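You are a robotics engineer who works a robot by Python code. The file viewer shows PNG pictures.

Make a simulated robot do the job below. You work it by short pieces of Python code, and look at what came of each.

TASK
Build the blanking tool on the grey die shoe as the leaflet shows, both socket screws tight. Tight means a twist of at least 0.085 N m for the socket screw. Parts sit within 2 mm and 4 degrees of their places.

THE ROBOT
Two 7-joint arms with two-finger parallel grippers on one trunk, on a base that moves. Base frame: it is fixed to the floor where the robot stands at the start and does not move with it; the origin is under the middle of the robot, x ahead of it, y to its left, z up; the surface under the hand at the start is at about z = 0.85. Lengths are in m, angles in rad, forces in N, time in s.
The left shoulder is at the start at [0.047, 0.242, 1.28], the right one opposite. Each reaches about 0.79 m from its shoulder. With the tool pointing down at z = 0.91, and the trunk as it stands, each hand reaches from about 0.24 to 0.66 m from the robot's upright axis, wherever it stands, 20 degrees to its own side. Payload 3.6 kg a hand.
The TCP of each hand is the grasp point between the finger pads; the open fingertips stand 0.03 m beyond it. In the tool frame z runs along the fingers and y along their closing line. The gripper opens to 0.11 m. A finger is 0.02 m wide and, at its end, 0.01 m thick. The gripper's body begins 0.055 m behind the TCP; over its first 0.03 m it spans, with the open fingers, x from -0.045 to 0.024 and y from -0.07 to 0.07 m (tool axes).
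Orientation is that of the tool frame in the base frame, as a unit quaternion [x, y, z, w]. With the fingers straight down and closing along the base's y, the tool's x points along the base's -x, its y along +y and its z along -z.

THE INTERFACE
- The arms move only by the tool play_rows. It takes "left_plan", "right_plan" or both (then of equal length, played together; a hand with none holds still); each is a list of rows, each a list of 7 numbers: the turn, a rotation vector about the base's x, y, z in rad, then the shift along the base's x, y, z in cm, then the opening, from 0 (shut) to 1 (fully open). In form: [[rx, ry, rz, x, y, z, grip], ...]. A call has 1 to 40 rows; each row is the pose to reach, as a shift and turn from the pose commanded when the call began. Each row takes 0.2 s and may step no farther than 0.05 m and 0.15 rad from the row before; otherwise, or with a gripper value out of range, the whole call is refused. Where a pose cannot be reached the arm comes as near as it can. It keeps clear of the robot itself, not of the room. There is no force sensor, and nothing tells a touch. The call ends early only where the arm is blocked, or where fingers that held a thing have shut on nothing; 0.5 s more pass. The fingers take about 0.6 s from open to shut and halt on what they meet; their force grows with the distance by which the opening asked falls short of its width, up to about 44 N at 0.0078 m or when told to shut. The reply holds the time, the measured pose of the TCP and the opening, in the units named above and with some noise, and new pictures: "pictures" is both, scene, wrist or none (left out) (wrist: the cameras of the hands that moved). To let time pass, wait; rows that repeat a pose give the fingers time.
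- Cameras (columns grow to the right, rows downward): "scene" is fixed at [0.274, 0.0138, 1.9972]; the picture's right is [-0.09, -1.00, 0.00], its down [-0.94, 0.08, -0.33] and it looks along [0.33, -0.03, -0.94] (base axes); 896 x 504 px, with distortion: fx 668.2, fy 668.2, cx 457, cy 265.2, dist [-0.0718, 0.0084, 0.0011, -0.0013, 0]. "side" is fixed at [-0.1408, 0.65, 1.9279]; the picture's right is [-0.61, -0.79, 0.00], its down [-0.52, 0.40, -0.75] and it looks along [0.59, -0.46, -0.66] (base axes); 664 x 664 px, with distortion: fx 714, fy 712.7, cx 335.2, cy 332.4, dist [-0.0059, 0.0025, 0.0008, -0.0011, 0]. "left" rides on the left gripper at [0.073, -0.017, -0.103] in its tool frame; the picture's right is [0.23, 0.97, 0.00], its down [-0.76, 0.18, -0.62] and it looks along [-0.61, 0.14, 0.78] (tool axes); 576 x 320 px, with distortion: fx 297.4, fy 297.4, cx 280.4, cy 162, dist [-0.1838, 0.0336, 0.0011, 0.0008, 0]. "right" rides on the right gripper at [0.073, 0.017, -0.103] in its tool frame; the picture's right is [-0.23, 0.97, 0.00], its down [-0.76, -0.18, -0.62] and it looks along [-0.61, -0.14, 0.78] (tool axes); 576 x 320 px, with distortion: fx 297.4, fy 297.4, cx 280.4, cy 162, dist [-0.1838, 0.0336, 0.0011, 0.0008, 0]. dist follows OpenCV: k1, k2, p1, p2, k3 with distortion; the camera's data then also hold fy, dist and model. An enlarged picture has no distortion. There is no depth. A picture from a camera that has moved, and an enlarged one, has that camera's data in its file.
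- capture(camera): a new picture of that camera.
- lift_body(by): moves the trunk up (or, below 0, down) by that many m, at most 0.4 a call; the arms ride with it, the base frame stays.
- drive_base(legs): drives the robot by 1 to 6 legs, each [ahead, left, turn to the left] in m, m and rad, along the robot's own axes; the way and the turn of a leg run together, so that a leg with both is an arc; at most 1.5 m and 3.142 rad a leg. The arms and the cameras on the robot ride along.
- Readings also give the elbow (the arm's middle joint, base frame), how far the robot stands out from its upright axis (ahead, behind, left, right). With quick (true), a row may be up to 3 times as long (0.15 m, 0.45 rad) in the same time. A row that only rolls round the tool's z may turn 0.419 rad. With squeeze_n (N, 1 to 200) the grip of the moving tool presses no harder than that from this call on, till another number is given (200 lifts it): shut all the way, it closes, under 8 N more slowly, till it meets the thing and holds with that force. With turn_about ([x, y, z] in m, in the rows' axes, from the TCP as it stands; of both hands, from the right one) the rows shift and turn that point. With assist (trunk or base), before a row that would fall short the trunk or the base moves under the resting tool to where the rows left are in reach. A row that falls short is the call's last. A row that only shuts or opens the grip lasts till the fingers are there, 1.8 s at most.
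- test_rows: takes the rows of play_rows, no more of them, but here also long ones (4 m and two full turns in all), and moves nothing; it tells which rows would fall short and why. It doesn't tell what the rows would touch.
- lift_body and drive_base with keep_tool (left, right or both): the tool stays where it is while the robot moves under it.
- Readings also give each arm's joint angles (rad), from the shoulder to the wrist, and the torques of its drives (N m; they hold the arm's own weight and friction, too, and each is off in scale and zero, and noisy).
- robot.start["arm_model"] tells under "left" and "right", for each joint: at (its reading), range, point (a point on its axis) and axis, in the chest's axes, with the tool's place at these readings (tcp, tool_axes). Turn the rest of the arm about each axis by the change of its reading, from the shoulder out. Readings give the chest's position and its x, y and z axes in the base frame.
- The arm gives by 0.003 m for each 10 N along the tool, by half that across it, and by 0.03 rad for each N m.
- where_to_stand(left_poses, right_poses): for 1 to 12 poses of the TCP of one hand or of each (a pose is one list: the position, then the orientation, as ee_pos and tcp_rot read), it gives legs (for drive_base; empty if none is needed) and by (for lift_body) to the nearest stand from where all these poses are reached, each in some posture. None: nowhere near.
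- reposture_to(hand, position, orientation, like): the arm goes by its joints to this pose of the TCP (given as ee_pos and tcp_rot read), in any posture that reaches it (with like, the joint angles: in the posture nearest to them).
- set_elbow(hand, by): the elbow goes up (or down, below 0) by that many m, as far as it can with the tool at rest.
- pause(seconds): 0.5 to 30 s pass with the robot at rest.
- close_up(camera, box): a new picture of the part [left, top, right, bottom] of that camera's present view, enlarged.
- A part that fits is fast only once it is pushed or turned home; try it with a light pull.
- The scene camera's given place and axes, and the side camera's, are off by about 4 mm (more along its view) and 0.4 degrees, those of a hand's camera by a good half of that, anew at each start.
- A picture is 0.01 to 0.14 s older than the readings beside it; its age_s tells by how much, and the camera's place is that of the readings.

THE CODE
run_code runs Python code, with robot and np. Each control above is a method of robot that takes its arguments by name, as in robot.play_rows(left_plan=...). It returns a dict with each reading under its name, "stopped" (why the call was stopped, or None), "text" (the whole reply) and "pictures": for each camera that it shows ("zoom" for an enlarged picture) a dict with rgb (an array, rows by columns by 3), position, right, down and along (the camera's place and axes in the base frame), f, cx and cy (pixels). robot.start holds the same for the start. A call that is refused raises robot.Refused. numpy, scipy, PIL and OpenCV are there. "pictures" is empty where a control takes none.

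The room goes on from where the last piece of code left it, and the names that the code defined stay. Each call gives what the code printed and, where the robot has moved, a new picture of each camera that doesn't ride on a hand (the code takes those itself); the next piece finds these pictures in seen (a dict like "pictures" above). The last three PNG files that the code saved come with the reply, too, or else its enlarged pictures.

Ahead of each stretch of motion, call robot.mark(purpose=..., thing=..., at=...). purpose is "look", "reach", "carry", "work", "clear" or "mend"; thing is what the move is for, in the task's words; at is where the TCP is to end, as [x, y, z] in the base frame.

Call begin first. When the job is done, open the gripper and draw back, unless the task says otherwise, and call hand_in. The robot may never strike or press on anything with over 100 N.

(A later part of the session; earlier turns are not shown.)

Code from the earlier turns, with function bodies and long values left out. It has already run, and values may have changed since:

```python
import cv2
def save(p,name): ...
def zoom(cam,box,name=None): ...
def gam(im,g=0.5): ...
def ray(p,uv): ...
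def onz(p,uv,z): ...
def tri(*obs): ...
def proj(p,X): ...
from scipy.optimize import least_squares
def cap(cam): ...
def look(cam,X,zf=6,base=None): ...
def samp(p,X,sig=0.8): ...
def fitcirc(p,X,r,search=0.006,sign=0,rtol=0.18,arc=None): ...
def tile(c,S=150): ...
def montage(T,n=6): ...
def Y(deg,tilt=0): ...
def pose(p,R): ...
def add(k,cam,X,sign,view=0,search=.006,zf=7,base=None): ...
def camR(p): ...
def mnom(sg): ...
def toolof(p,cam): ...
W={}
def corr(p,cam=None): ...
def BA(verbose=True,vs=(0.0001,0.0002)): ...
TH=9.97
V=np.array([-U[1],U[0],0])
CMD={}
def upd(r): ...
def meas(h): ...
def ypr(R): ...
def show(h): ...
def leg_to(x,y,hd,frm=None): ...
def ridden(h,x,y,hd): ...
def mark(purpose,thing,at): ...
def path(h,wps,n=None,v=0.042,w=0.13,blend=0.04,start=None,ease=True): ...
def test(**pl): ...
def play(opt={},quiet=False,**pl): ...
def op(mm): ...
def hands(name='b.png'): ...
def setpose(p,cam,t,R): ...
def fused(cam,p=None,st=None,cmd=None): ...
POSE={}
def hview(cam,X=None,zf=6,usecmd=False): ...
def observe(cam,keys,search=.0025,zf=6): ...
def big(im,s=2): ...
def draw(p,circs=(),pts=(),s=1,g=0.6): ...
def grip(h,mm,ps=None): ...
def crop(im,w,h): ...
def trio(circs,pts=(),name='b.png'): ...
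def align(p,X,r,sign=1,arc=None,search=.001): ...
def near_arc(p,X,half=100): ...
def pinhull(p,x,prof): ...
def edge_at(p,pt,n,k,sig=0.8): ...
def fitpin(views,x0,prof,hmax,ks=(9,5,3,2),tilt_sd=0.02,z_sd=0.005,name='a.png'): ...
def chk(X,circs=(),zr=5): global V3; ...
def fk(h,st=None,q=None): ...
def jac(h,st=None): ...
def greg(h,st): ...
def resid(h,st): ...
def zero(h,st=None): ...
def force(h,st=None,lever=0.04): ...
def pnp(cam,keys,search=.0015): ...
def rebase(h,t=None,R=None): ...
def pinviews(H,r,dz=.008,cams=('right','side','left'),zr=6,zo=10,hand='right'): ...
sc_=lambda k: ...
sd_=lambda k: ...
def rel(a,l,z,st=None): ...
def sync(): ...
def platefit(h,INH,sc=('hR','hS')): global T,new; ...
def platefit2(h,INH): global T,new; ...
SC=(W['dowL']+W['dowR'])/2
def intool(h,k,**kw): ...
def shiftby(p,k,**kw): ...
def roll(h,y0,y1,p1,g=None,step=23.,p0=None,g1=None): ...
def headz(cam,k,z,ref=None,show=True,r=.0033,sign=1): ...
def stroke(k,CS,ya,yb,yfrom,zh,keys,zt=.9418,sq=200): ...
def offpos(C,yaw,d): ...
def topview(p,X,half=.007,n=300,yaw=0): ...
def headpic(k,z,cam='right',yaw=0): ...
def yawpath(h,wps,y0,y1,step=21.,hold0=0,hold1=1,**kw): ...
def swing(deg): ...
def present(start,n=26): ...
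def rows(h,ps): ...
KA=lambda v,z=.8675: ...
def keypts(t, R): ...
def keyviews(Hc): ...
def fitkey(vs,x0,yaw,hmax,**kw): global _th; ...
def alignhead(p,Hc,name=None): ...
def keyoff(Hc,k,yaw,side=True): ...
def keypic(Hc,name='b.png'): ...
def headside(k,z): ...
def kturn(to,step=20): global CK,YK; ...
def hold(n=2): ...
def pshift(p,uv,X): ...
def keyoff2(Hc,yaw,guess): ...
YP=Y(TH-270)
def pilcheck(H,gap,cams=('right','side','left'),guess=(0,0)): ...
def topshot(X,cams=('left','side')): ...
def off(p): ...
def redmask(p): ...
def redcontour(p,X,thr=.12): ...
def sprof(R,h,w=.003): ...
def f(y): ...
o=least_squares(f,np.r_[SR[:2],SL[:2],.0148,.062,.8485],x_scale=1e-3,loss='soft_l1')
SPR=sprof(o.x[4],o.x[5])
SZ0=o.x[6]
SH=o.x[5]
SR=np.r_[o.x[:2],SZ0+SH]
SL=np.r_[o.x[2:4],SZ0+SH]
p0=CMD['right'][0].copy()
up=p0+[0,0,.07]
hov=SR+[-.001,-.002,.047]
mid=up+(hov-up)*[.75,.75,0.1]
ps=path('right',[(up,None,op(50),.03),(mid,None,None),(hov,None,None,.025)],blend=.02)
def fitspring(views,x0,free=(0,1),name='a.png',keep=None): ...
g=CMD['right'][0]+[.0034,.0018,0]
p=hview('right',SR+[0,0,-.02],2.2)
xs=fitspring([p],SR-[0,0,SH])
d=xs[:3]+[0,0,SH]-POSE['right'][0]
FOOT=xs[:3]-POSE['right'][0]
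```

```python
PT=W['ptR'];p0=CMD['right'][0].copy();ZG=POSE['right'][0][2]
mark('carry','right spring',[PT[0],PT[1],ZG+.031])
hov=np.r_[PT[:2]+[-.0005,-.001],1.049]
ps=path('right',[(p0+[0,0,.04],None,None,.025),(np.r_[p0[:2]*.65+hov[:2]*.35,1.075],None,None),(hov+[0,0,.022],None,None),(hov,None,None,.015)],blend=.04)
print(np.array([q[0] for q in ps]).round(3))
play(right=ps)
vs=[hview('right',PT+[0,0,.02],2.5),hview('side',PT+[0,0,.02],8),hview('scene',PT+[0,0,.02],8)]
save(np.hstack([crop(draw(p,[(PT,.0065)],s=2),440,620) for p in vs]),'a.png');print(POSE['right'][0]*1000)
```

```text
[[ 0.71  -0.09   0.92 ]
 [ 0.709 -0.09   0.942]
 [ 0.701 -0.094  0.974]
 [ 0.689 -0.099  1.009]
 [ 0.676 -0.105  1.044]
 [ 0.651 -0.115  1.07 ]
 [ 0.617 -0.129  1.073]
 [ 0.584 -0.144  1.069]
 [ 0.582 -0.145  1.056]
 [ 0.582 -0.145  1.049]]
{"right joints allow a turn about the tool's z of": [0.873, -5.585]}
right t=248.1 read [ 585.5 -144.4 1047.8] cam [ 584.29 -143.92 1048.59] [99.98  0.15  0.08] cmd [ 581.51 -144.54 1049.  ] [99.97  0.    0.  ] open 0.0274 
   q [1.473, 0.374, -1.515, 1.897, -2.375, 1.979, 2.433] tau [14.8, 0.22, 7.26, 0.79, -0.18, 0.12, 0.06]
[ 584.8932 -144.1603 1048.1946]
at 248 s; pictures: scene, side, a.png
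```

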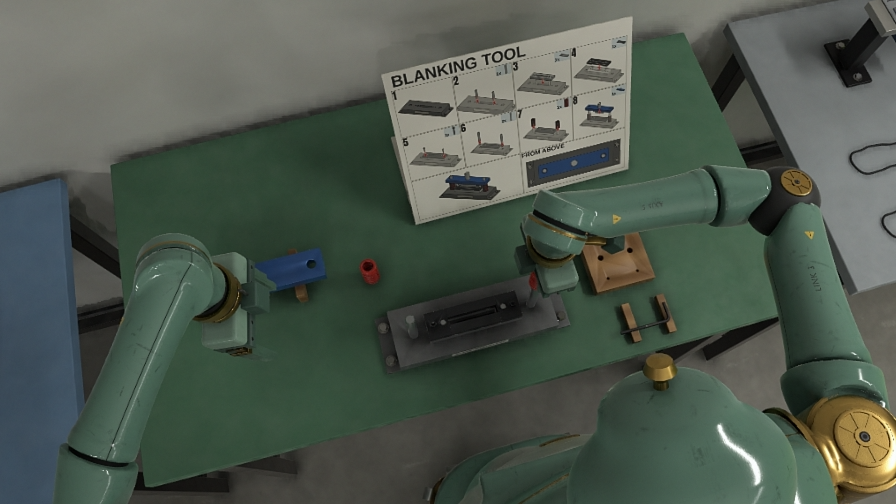

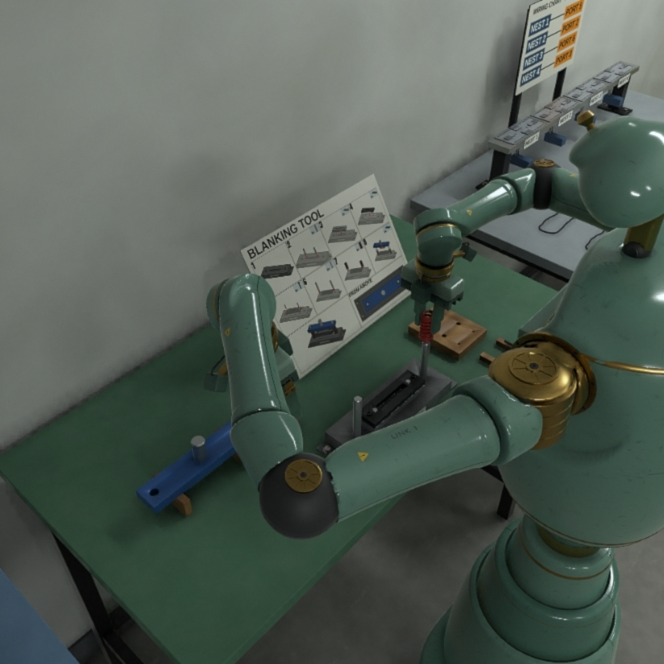

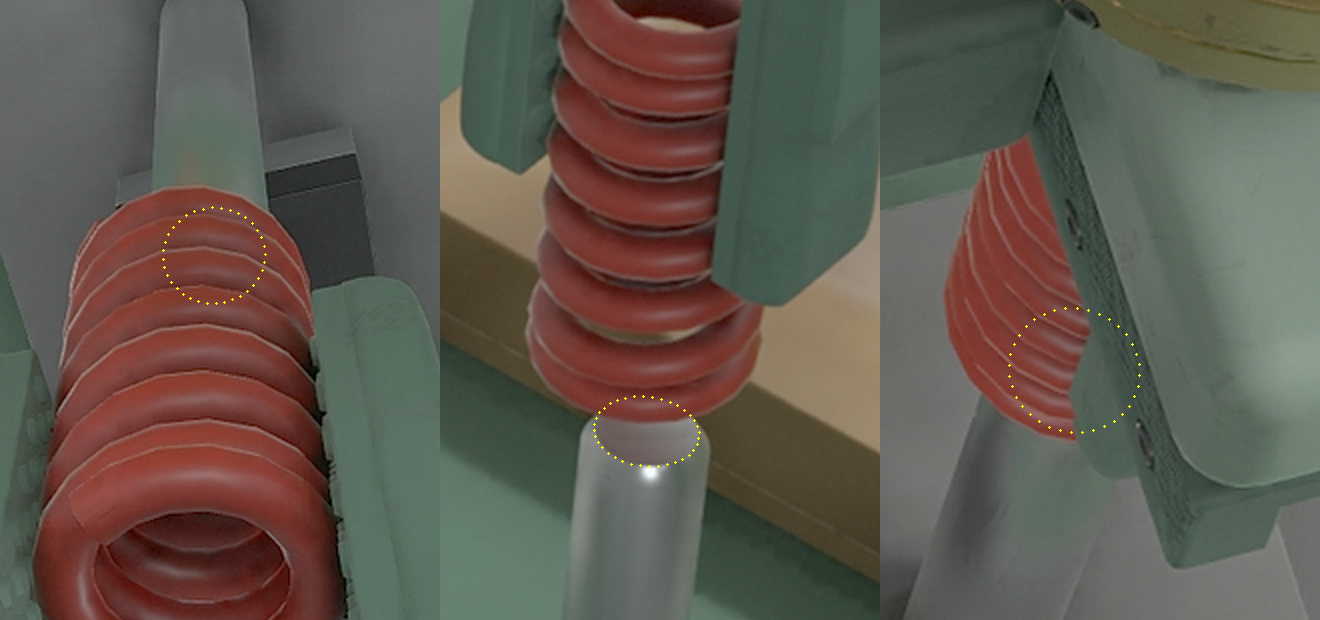

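```python
def fitspring2(views,x0,free=(0,1,2),name='a.png',gates=(8,4,2.5),thr=.16,hmax=None):
    Es=[redcontour(p,None,thr) for p in views];x0=np.r_[x0,0,0][:5].astype(float);free=list(free)
    def mk(y): x=x0.copy();x[free]=y;return x
    def dist(p,e,x): return (np.c_[e,np.ones(len(e))]@pinhull(p,x,SPR)[1].equations.T).max(1)
    y=x0[free]
    for g_ in gates:
        K=[e[abs(dist(p,e,mk(y)))<g_] for p,e in zip(views,Es)]
        oo=least_squares(lambda y:np.concatenate([dist(p,e,mk(y))+.3 for p,e in zip(views,K)]),y,x_scale=np.array([1e-3]*3+[.02]*2)[free],loss='cauchy',f_scale=g_/3);y=oo.x
    x=mk(y);ims=[]
    for p,e in zip(views,K):
        im=big(gam(p['rgb'],.6)).copy();uv,Hh,_=pinhull(p,x,SPR)
        cv2.polylines(im,[np.round(((uv[Hh.vertices]+.5)*2-.5)*8).astype(np.int32)],True,(255,255,0),1,cv2.LINE_AA,3)
        for q in e: cv2.circle(im,tuple(np.round((q+.5)*2-.5).astype(int)),1,(0,255,255),-1)
        ims.append(crop(im,440,620))
    if name: save(np.hstack(ims),name)
    print('spring foot',(x[:3]*1000).round(2),'lean',np.degrees(x[3:]).round(2),'res',np.median(abs(oo.fun)).round(2));return x
xs=fitspring2(vs,POSE['right'][0]+FOOT);print((xs[:3]-PT)*1000)
xs2=fitspring2(vs,xs,free=(0,1,2,3,4),name=None);xs3=fitspring2(vs[1:],xs,name=None)
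```

```text
spring foot [ 584.8  -144.03  990.32] lean [0. 0.] res 0.72
[ 2.7906 -0.4863  9.8947]
spring foot [ 584.89 -143.76  990.43] lean [-0.24 -0.97] res 0.5
spring foot [ 584.26 -143.93  990.81] lean [0. 0.] res 0.71
at 248 s; pictures: a.png
```

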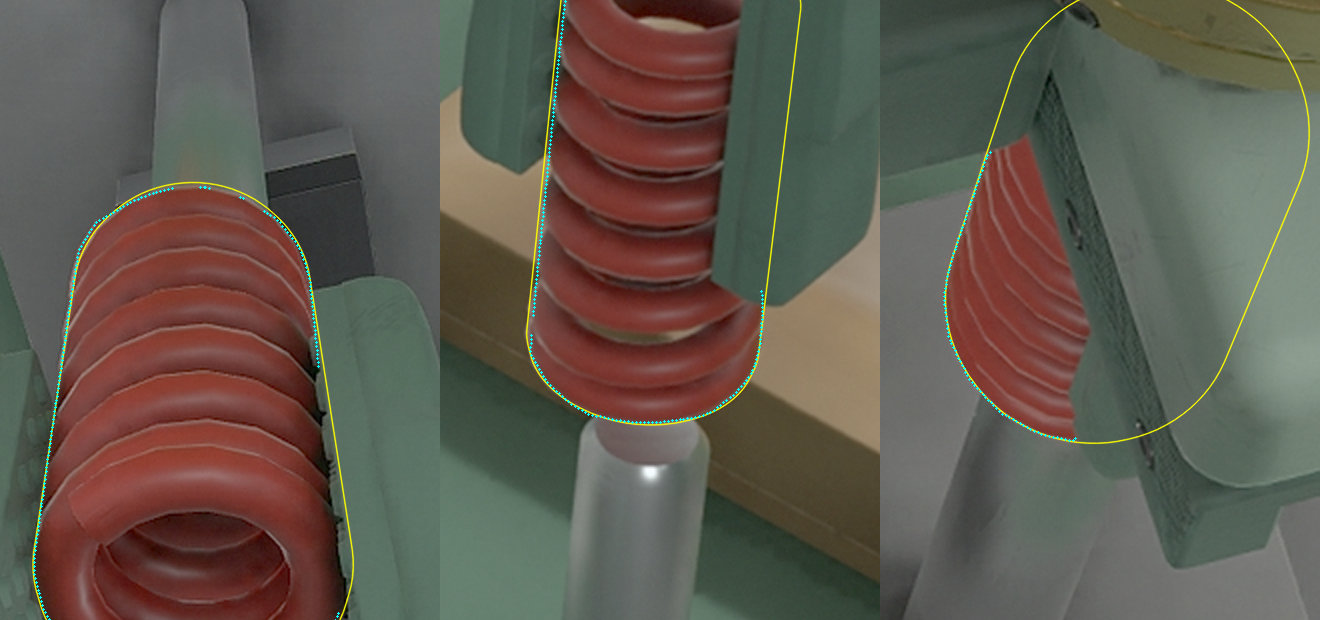

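```python
zero('right')
p0=CMD['right'][0].copy()
p1=p0+[-.0021,.0005,-.004];p2=p1+[0,0,-.012]
play(right=path('right',[(p1,None,None,.005),(p2,None,None,.005)],blend=0))
force('right')
vs=[hview('right',PT+[0,0,.01],2.5),hview('side',PT+[0,0,.01],8),hview('scene',PT+[0,0,.01],8)];print(POSE['right'][0]*1000)
xs=fitspring2(vs,POSE['right'][0]+FOOT);print((xs[:3]-PT)*1000)
```

```text
{"right joints allow a turn about the tool's z of": [0.873, -5.76]}
right t=249.5 read [ 580.1 -142.  1033. ] cam [ 579.43 -142.09 1032.01] [99.97  0.12  0.12] cmd [ 579.41 -144.04 1033.  ] [99.97  0.    0.  ] open 0.0274 
   q [1.44, 0.367, -1.531, 1.895, -2.402, 1.955, 2.45] tau [14.54, 0.23, 7.24, 1.16, -0.2, 0.04, 0.08]
  force on right [ 0.2 -0.   0.3] moment [-0.1   0.06  0.02]
[ 579.7658 -142.0469 1032.5032]
spring foot [ 579.9  -141.88  975.58] lean [0. 0.] res 0.56
[-2.1073  1.6591 -4.854 ]
at 249 s; pictures: scene, side, a.png
```

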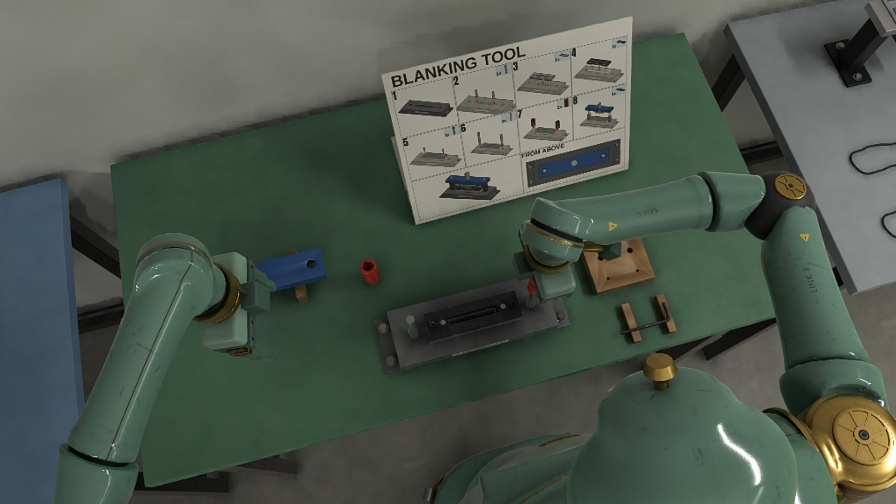

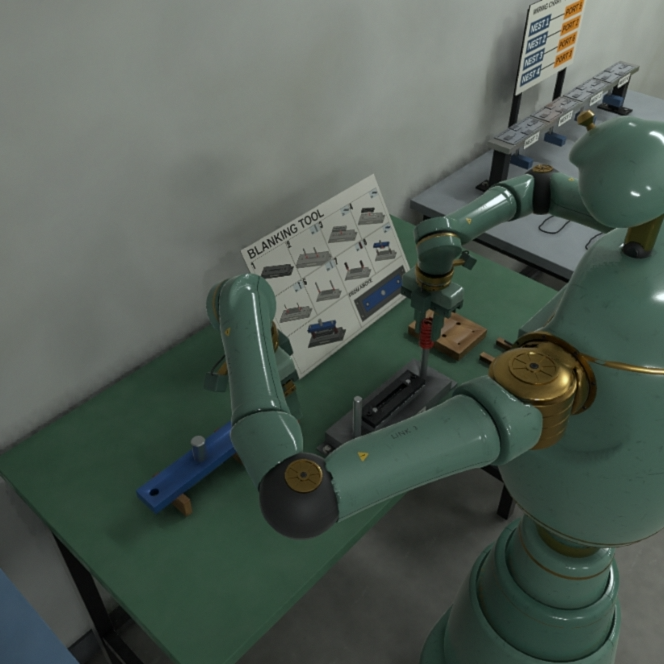

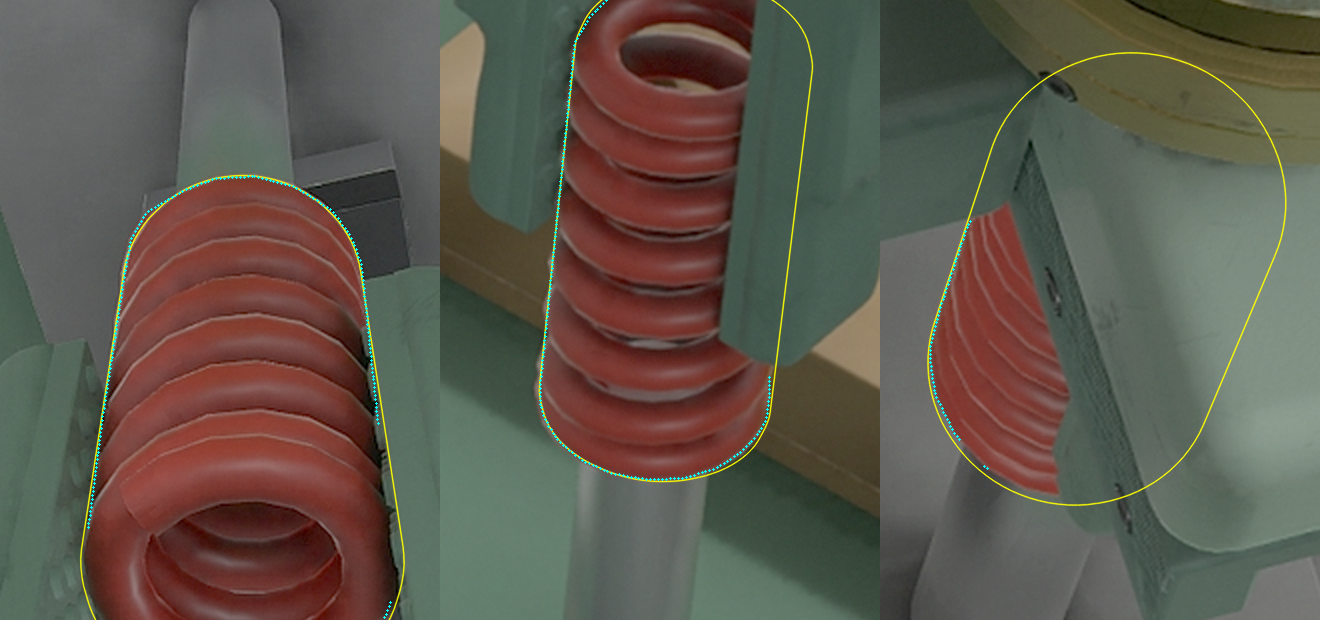

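```python
p0=CMD['right'][0].copy()
p1=p0+[.0017,-.0014,-.008];p2=np.r_[p1[:2],.946];p3=np.r_[p1[:2],.9385]
play(right=path('right',[(p1,None,None,.008),(p2,None,None,.016),(p3,None,None,.004)],blend=0))
force('right')
X=W['pilR']+[0,0,.03]
vs=[hview('right',X+[0,0,.01],2.2),hview('side',X,8),hview('scene',X,8)];print(POSE['right'][0]*1000)
xs=fitspring2(vs,POSE['right'][0]+FOOT);print((xs[:3]-W['pilR'])*1000)
```

```text
{"right joints allow a turn about the tool's z of": [0.698, -5.76]}
right t=251.4 read [ 582.1 -144.6  939.5] cam [ 581.32 -143.05  940.8 ] [100.17   0.07   0.03] cmd [ 581.11 -145.44  938.5 ] [99.97  0.    0.  ] open 0.0274 
   q [1.264, 0.356, -1.611, 1.787, -2.517, 1.792, 2.464] tau [12.74, -0.28, 5.21, 1.35, -0.32, -0.07, 0.09]
  force on right [-0.1 -1.1  6.3] moment [0.07 0.09 0.03]
[ 581.708  -143.8271  940.1518]
spring foot [ 581.59 -144.08  882.  ] lean [0. 0.] res 0.36
[-0.3583 -0.301   1.5727]
at 251 s; pictures: scene, side, a.png
```

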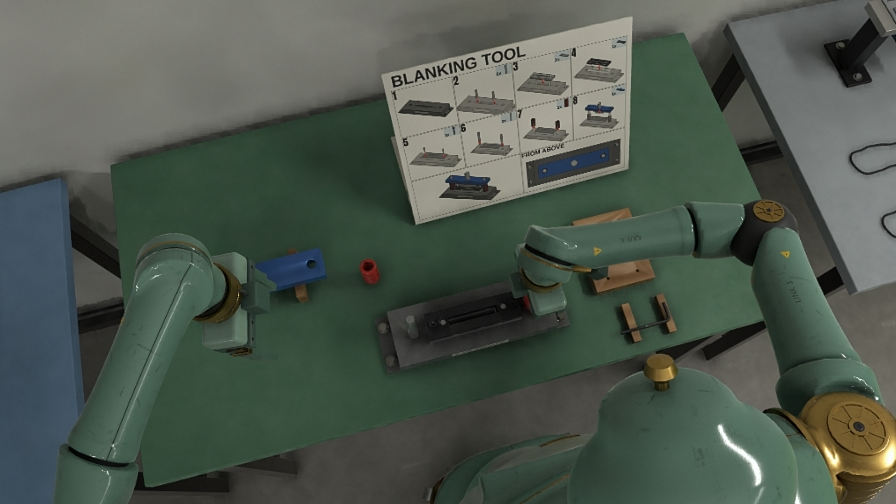

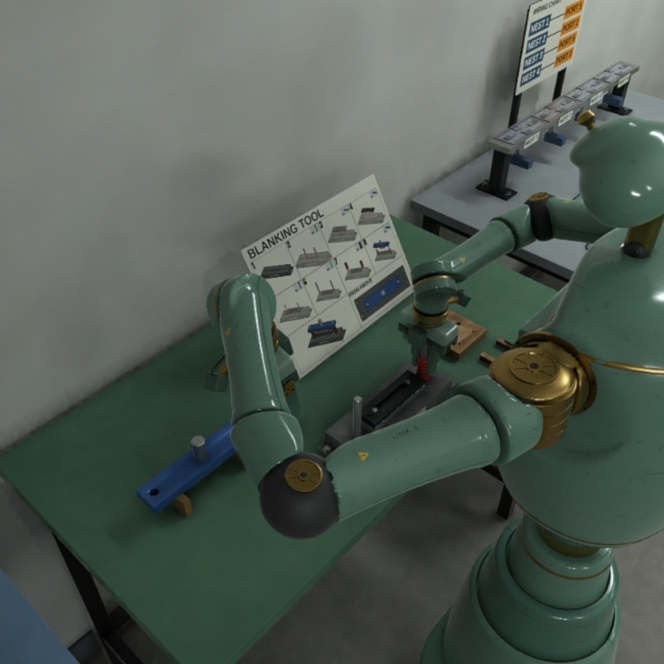

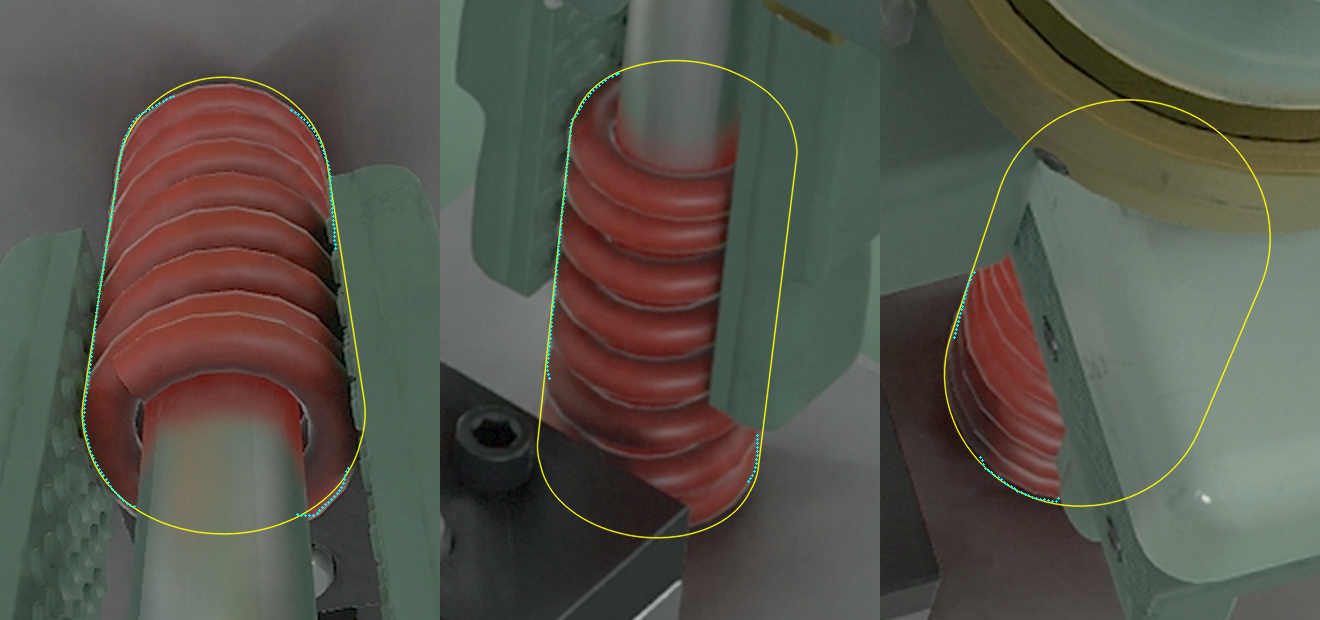

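```python
p0=CMD['right'][0].copy()
park=np.r_[(SC-V*.225)[:2],1.05]
mark('clear','right spring',park)
play(right=[(p0+[0,0,.001],YP,op(50))],quiet=True)
rebase('left')
YL=Y(TH-90)
pr=path('right',[(p0+[0,0,.10],None,None,.03),(park,Y(TH-270,28),op(86))],blend=.02)
hov=SL+[0,0,.047]
pl=path('left',[(hov+[0,0,.04],YL,op(50)),(hov,None,None,.02)],blend=.03)
print(np.array([q[0] for q in pr]).round(3));print(len(pl))
test(right=pr,left=pl)
```

```text
{"right joints allow a turn about the tool's z of": [0.698, -5.76]}
[[ 0.581 -0.145  0.954]
 [ 0.581 -0.145  0.984]
 [ 0.581 -0.145  1.014]
 [ 0.583 -0.156  1.038]
 [ 0.589 -0.185  1.042]
 [ 0.594 -0.216  1.045]
 [ 0.6   -0.247  1.048]
 [ 0.603 -0.263  1.05 ]]
9
9 rows: every row is in reach
at 252 s; pictures: scene, side
```

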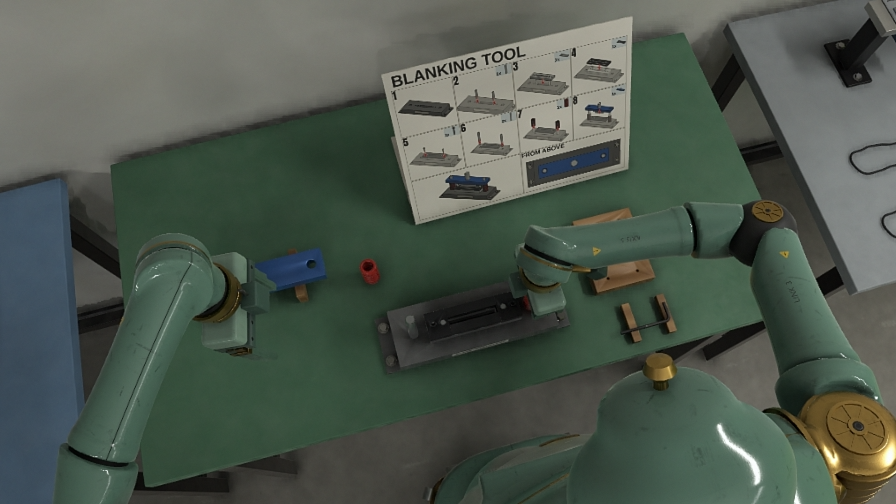

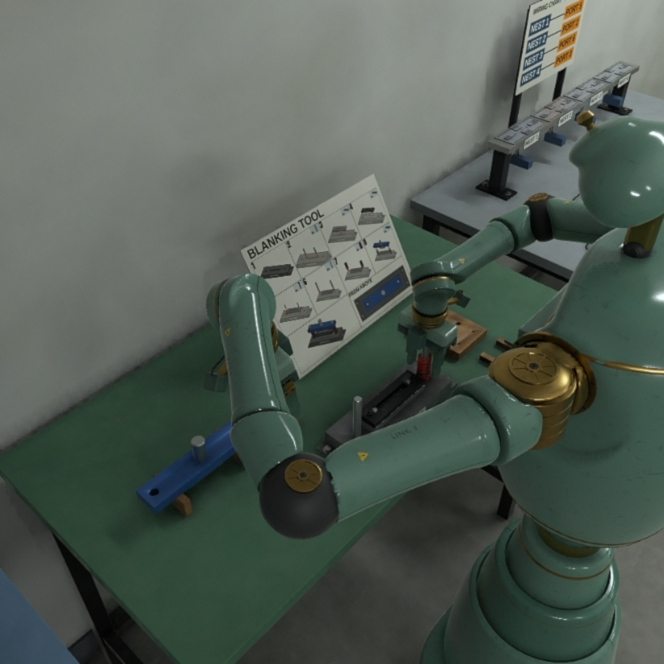

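```python
print(Y(TH-270,28).as_matrix()[:,2], V)
mark('reach','left spring',SL+[0,0,-.003])
play(right=pr,left=pl)
p=hview('left',SL+[0,0,-.025],3)
xs=fitspring([p],SL-[0,0,SH]);d=xs[:3]+[0,0,SH]-POSE['left'][0];print(d*1000)
save(big(draw(hview('right'),[(W['ptL'],.008),(W['ptR'],.008)])),'b.png')
```

```text
[-0.0813  0.4624 -0.8829] [-0.1731  0.9849  0.    ]
{"left joints allow a turn about the tool's z of": [2.793, -3.316], "right joints allow a turn about the tool's z of": [0.873, -5.236]}
right t=254.6 read [ 605.8 -265.1 1049.5] cam [ 603.89 -262.94 1048.89] [100.17 -28.11  -0.1 ] cmd [ 603.06 -262.97 1050.  ] [ 99.97 -28.     0.  ] open 0.0858 
   q [1.105, 0.986, -1.138, 2.108, -2.021, 1.504, 2.145] tau [12.16, 3.62, 6.6, 1.35, 0.01, -0.05, 0.06]
left t=254.6 read [664.7 130.3 959.7] cam [663.73 132.81 960.69] [-80.13   0.13   0.18] cmd [664.34 130.04 959.26] [-80.03   0.     0.  ] open 0.0493 
   q [1.321, 0.642, -1.492, 1.47, 1.843, -1.717, -0.209] tau [13.49, 1.21, 6.51, 1.24, 0.01, -0.03, 0.05]
spring foot [664.25 130.99 851.38] lean [0. 0.] res 0.31
[  0.0285  -0.5619 -47.9355]
at 255 s; pictures: scene, side, a.png, b.png
```

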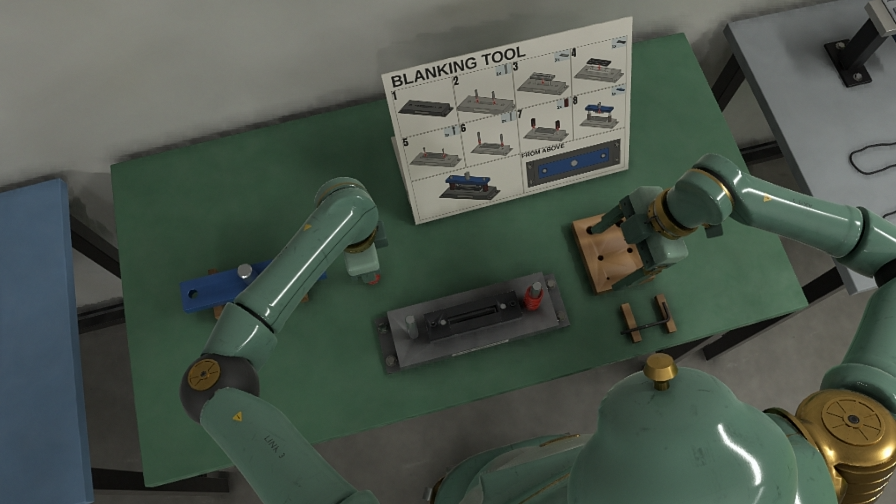

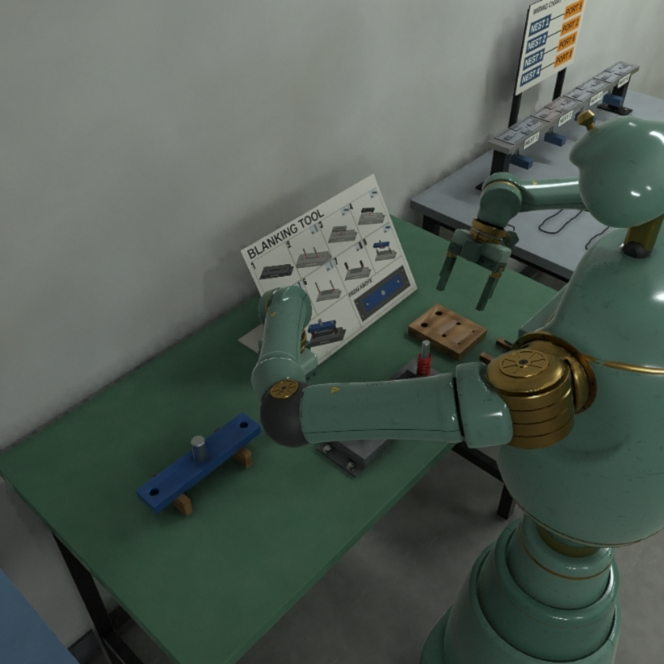

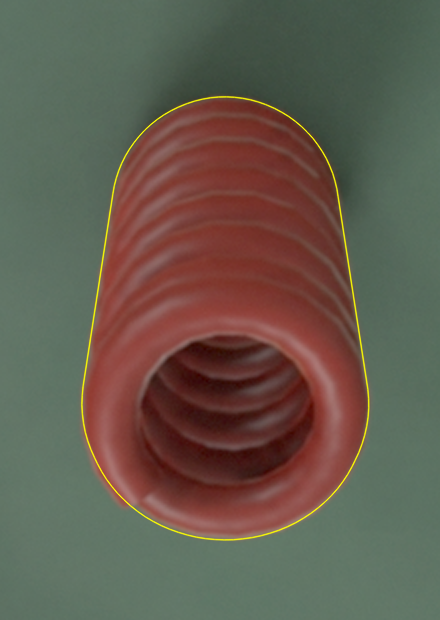

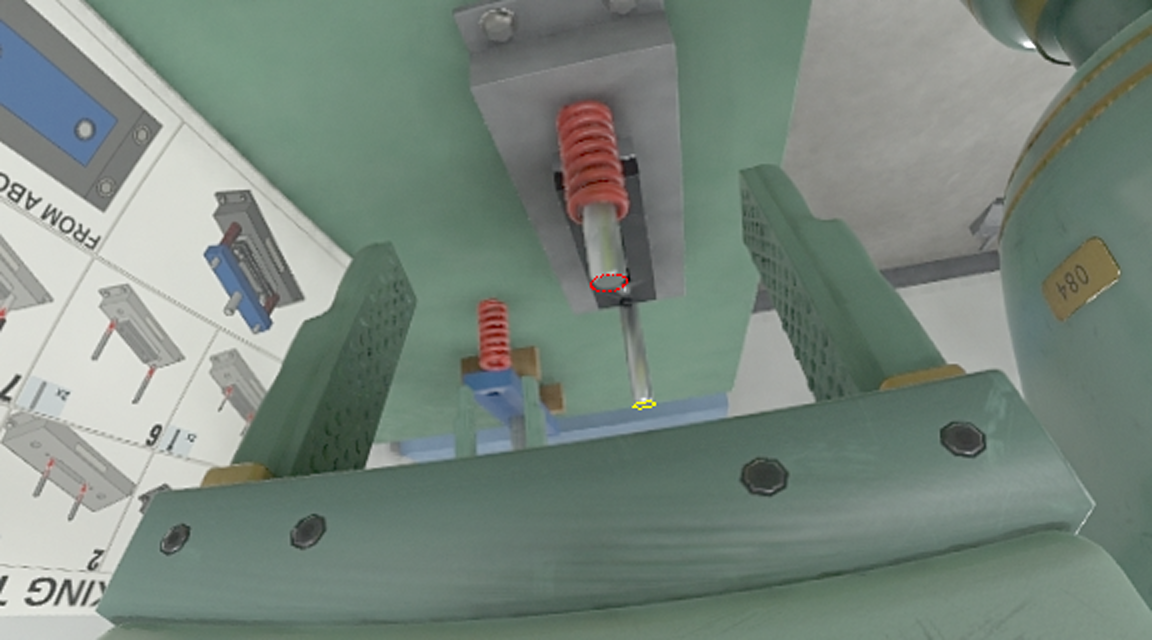

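```python
g=CMD['left'][0]+[0,-.0003,d[2]-.003]
play(left=path('left',[(g,None,op(44),.02)]))
p=hview('left',SL+[0,0,-.02],2.2)
xs=fitspring([p],SL-[0,0,SH],name='b.png');d=xs[:3]+[0,0,SH]-POSE['left'][0];print(d*1000)
if np.linalg.norm(d[:2])<.005:
    g=CMD['left'][0]+[d[0]*.9,d[1]*.9,0]
    zero('left')
    play(left=[(g,YL,op(40)),(g,YL,0.0)],opt=dict(squeeze_n=30))
    force('left')
    p=hview('left',SL+[0,0,-.02],2.2)
    xs=fitspring([p],SL-[0,0,SH]);FOOT=xs[:3]-POSE['left'][0];print(FOOT*1000,POSE['left'][0]*1000)
```

```text
{"left joints allow a turn about the tool's z of": [2.618, -3.316]}
left t=256.0 read [663.1 131.6 909.2] cam [665.1  130.74 910.54] [-80.18   0.13   0.02] cmd [664.34 129.74 908.32] [-80.03   0.     0.  ] open 0.0433 
   q [1.227, 0.6, -1.491, 1.374, 1.738, -1.614, -0.293] tau [13.41, 1.84, 5.63, 2.1, -0.01, -0.02, 0.13]
spring foot [664.1  130.22 851.38] lean [0. 0.] res 0.86
[ 0.0043 -0.9489  2.389 ]
{"left joints allow a turn about the tool's z of": [2.618, -3.316]}
left t=257.6 read [664.9 130.3 907.2] cam [664.89 129.65 908.17] [-80.06   0.24  -0.1 ] cmd [664.34 128.89 908.32] [-80.03   0.     0.  ] open 0.0272 
   q [1.227, 0.595, -1.491, 1.368, 1.74, -1.616, -0.291] tau [13.61, 0.99, 6.24, 1.49, -0.13, -0.09, 0.04]
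  force on left [-2.1  0.  -0.1] moment [-0.07 -0.36  0.09]
spring foot [664.12 131.27 851.38] lean [0. 0.] res 1.19
[ -0.771    1.2945 -56.3058] [664.8955 129.975  907.6831]
at 258 s; pictures: scene, side, b.png, a.png
```

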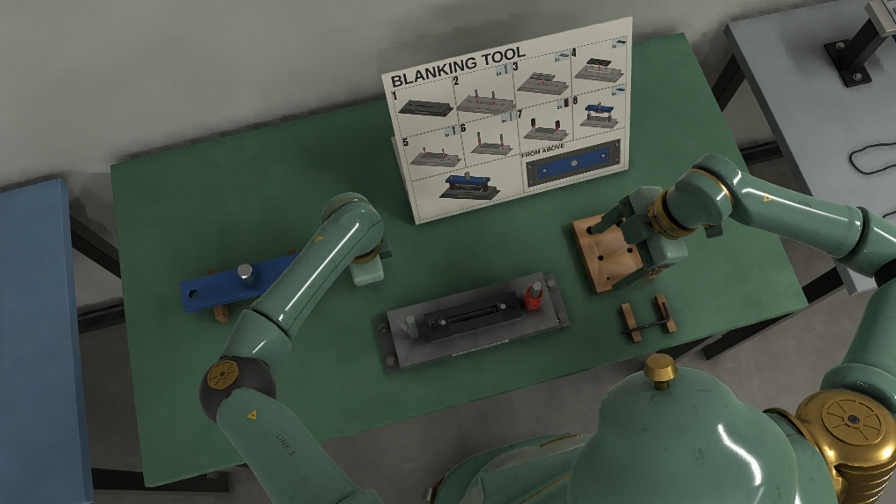

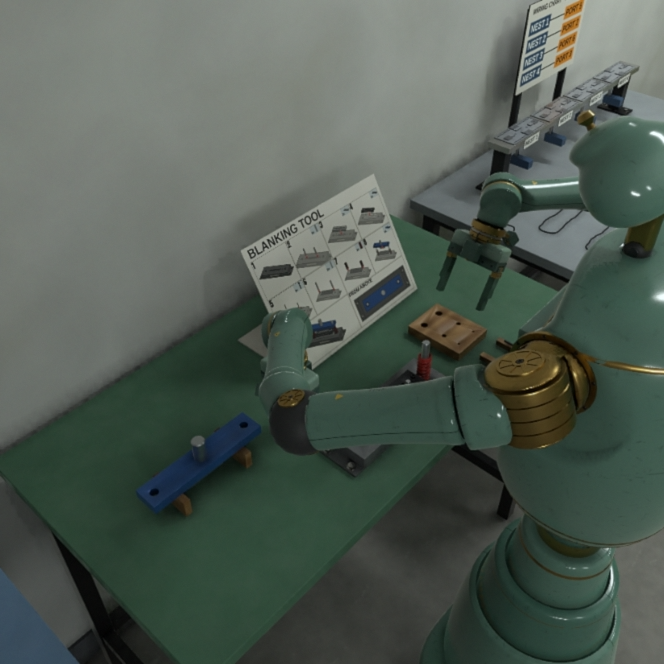

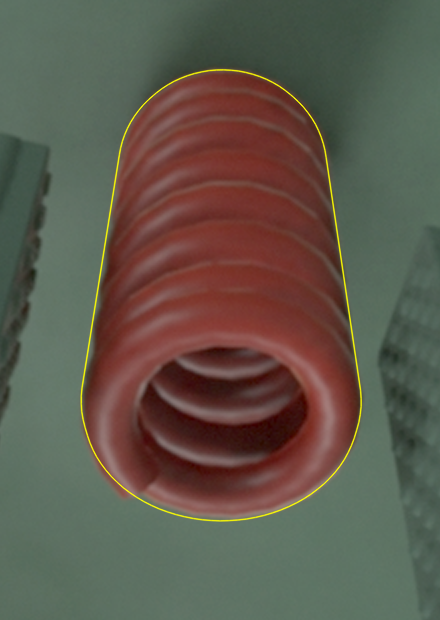

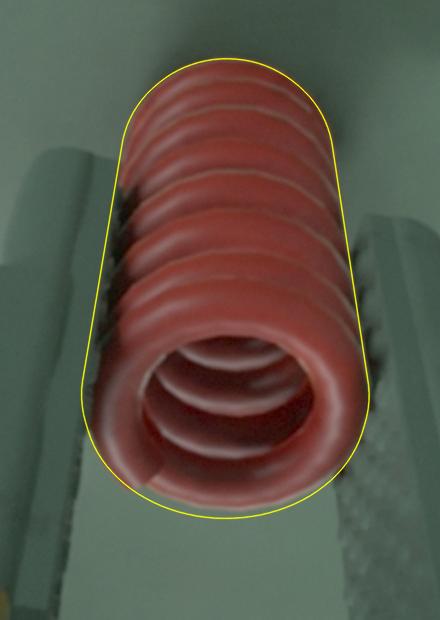

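```python
PT=W['ptL'];p0=CMD['left'][0].copy();ZG=.9083;FOOT=np.array([-.0003,.0008,-.0568])
mark('carry','left spring',[PT[0],PT[1],ZG+.031])
hov=np.r_[PT[:2]-FOOT[:2],1.049]
ps=path('left',[(p0+[0,0,.04],None,None,.025),(np.r_[p0[:2]*.65+hov[:2]*.35,1.075],None,None),(hov+[0,0,.022],None,None),(hov,None,None,.015)],blend=.04)
test(left=ps)
play(left=ps)
vs=[hview('left',PT+[0,0,.02],2.5),hview('right',PT+[0,0,.005],6),hview('scene',PT+[0,0,.02],8),hview('side',PT+[0,0,.02],8)]
save(np.hstack([crop(draw(p,[(PT,.0065),(W['pilL'],.008)],s=2),400,620) for p in vs]),'a.png');print(POSE['left'][0]*1000)
```

```text
9 rows: every row is in reach
{"left joints allow a turn about the tool's z of": [3.84, -2.793]}
left t=259.7 read [ 545.2   62.3 1048.6] cam [ 544.87   60.97 1048.75] [-80.18   0.11  -0.05] cmd [ 546.45   60.42 1049.  ] [-80.03   0.     0.  ] open 0.0272 
   q [1.552, 0.775, -1.602, 2.108, 2.047, -1.847, 0.353] tau [10.81, 0.82, 7.21, 0.34, 0.05, 0.01, 0.05]
[ 545.0342   61.6334 1048.6747]
at 260 s; pictures: scene, side, a.png
```

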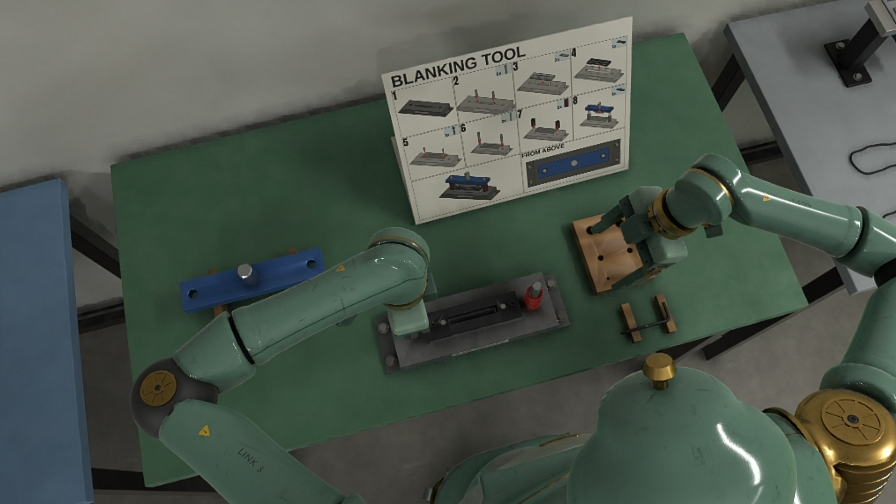

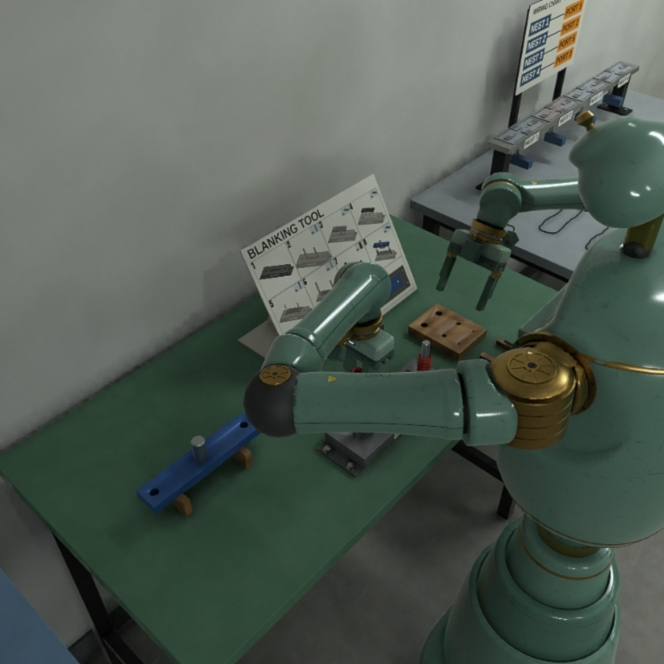

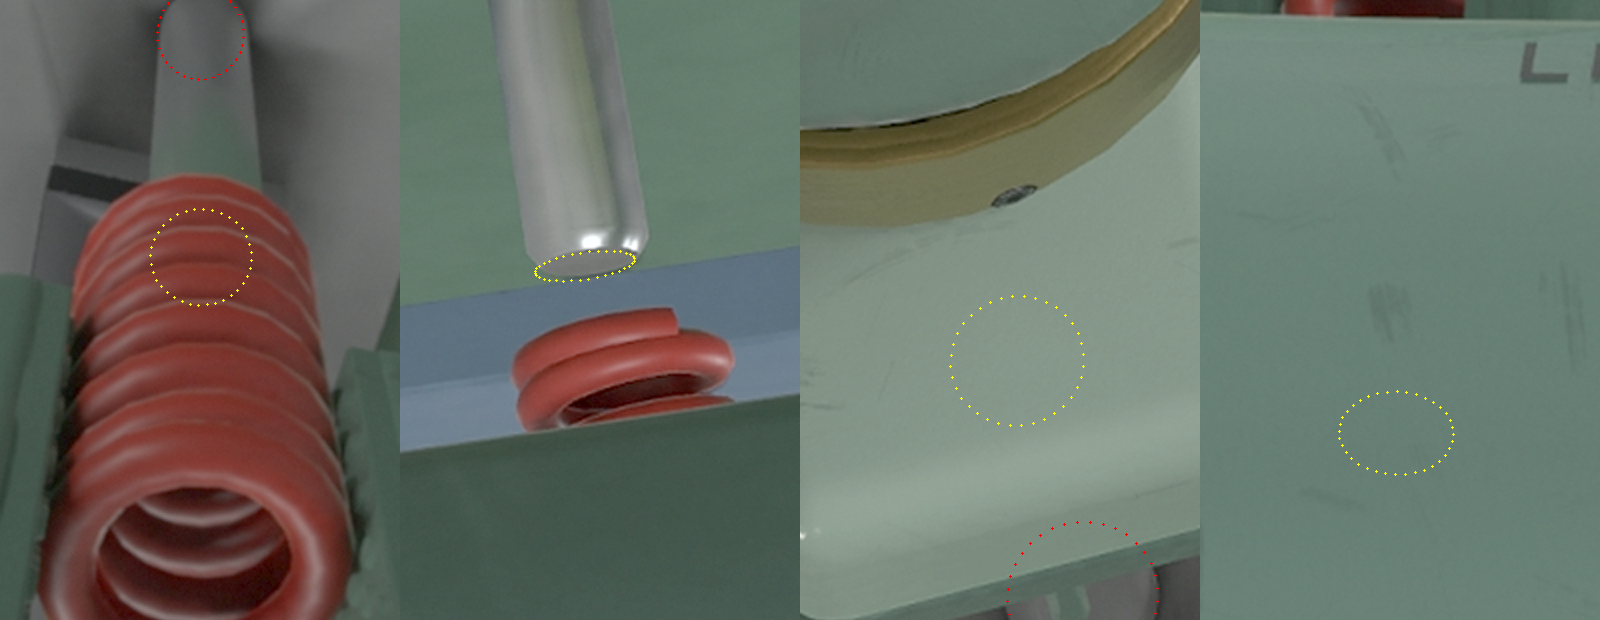

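```python
pf=hview('left',W['pilL']+[0,0,.012],5)
xf=fitpin([pf],W['pilL']+[.0005,0,0],[(0,.008),(.1,.008)],[.04],tilt_sd=.0005,z_sd=.00001,name='b.png',ks=(7,4,2))
dl=W['pilL']-xf[:3];print('left cam offset',dl*1000)
q0=dict(vs[0]);q0['position']=vs[0]['position']+dl
xs=fitspring2([q0,vs[1]],POSE['left'][0]+FOOT+dl);print((xs[:3]-PT)*1000)
print((POSE['left'][0]+FOOT+dl-PT)*1000)
```

```text
pin tip [546.9   61.18 880.44] lean deg [-0.05 -0.  ] res px 0.24
left cam offset [-0.6162 -0.1963 -0.0003]
spring foot [544.1   61.85 990.02] lean [0. 0.] res 0.57
[-2.0532  0.6296  9.5819]
[-2.0319  1.0172 11.4344]
at 260 s; pictures: b.png, a.png
```

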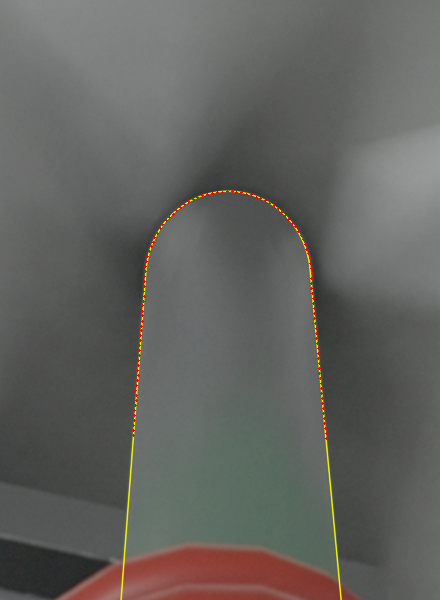

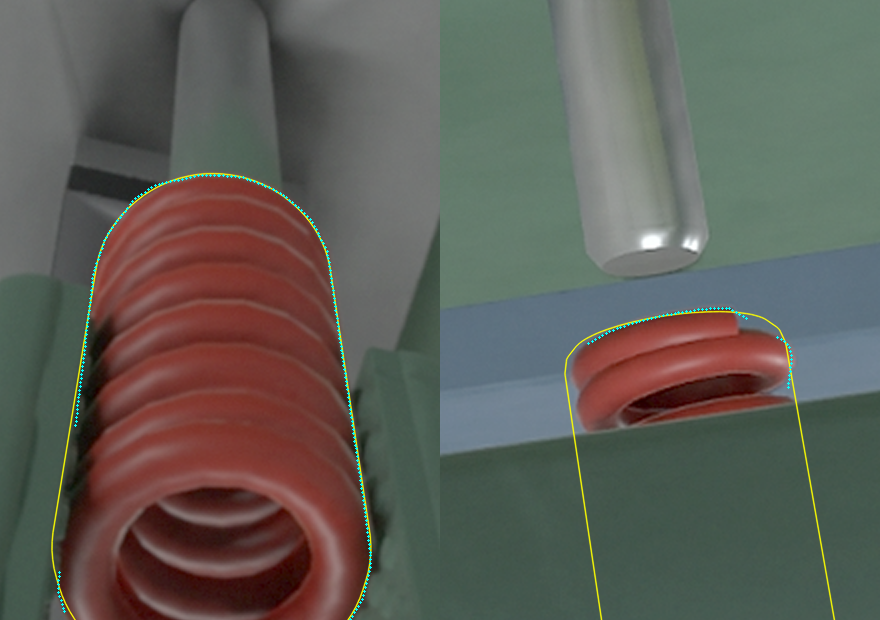

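```python
zero('left')
p0=CMD['left'][0].copy()
p1=p0+[.0019,-.0006,-.004];p2=p1+[0,0,-.012]
play(left=path('left',[(p1,None,None,.005),(p2,None,None,.005)],blend=0))
force('left')
vs=[hview('left',PT+[0,0,.01],2.5),hview('right',PT+[0,0,.0],6)];print(POSE['left'][0]*1000)
xs=fitspring2(vs,POSE['left'][0]+FOOT+dl+[0,0,-.001]);print((xs[:3]-PT)*1000)
```

```text
{"left joints allow a turn about the tool's z of": [3.84, -2.793]}
left t=260.9 read [ 548.6   61.1 1033.8] cam [ 549.13   60.31 1032.94] [-80.14   0.18  -0.09] cmd [ 548.35   59.82 1033.  ] [-80.03   0.     0.  ] open 0.0272 
   q [1.513, 0.764, -1.607, 2.084, 2.0, -1.826, 0.332] tau [10.7, 0.37, 6.76, 1.01, -0.08, -0.05, 0.03]
  force on left [0.5 1.  1.3] moment [-0.25  0.24  0.03]
[ 548.8657   60.7047 1033.3717]
spring foot [548.43  61.24 975.14] lean [0. 0.] res 0.64
[ 2.28    0.0183 -5.2982]
at 261 s; pictures: scene, side, a.png
```

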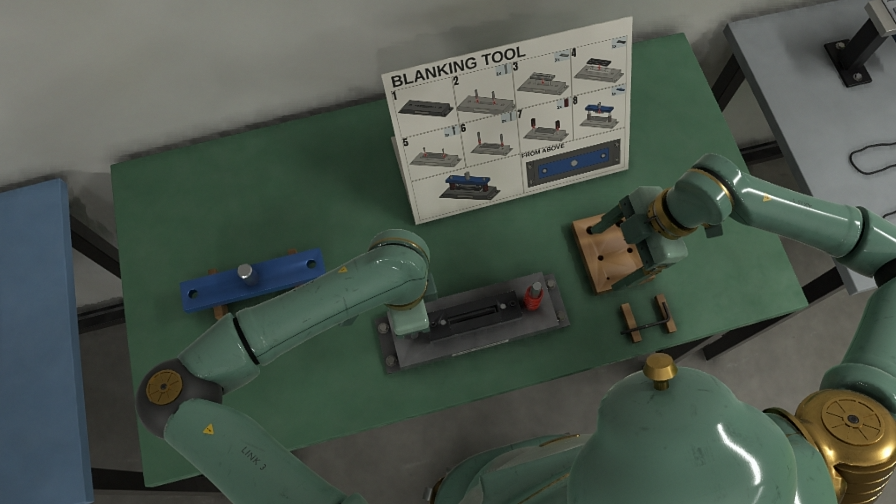

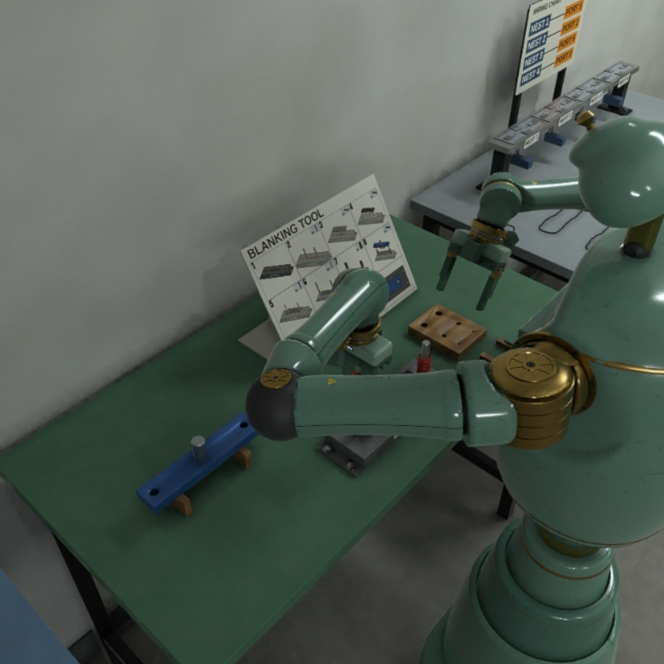

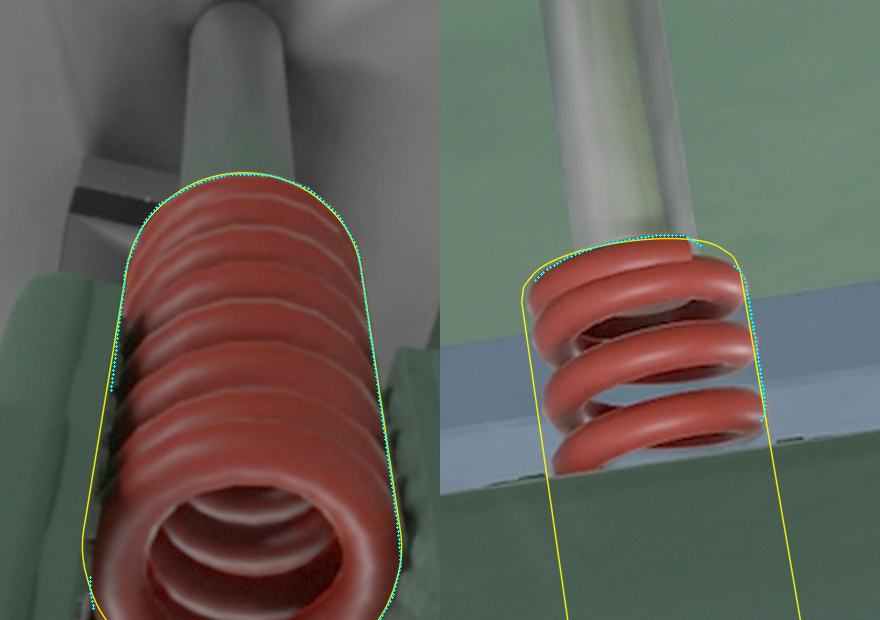

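```python
p0=CMD['left'][0].copy()
p1=p0+[-.002,-.0001,-.008];p2=np.r_[p1[:2],.946];p3=np.r_[p1[:2],.9385]
play(left=path('left',[(p1,None,None,.008),(p2,None,None,.016),(p3,None,None,.004)],blend=0))
force('left')
X=W['pilL']+[0,0,.03]
vs=[hview('left',X+[0,0,.01],2.2),hview('right',X+[0,0,.02],5)];print(POSE['left'][0]*1000)
xs=fitspring2(vs[:1],POSE['left'][0]+FOOT+[0,0,-.001],free=(0,1));print((xs[:3]-W['pilL'])*1000)
BC=(W['bluL']+W['bluR'])/2
b1=hview('scene',BC,4);b2=hview('side',BC,4);b3=hview('right',BC,6)
save(np.hstack([crop(big(gam(b2['rgb'],.55)),1200,1000)]),'b.png');save(big(gam(b3['rgb'],.55)),'c.png')
```

```text
{"left joints allow a turn about the tool's z of": [3.142, -2.793]}
left t=262.9 read [545.4  59.8 940.4] cam [546.77  60.6  940.33] [-80.15   0.28  -0.05] cmd [546.35  59.72 938.5 ] [-80.03   0.     0.  ] open 0.0272 
   q [1.29, 0.731, -1.644, 1.983, 1.707, -1.681, 0.234] tau [8.6, 0.96, 5.87, 0.97, -0.26, 0.1, -0.04]
  force on left [-1.8  1.1  6.9] moment [-0.05  0.02  0.09]
[546.0844  60.1977 940.3648]
spring foot [545.52  61.37 882.56] lean [0. 0.] res 0.46
[-0.77    0.3898  2.1289]
at 263 s; pictures: scene, side, a.png, b.png, c.png
```

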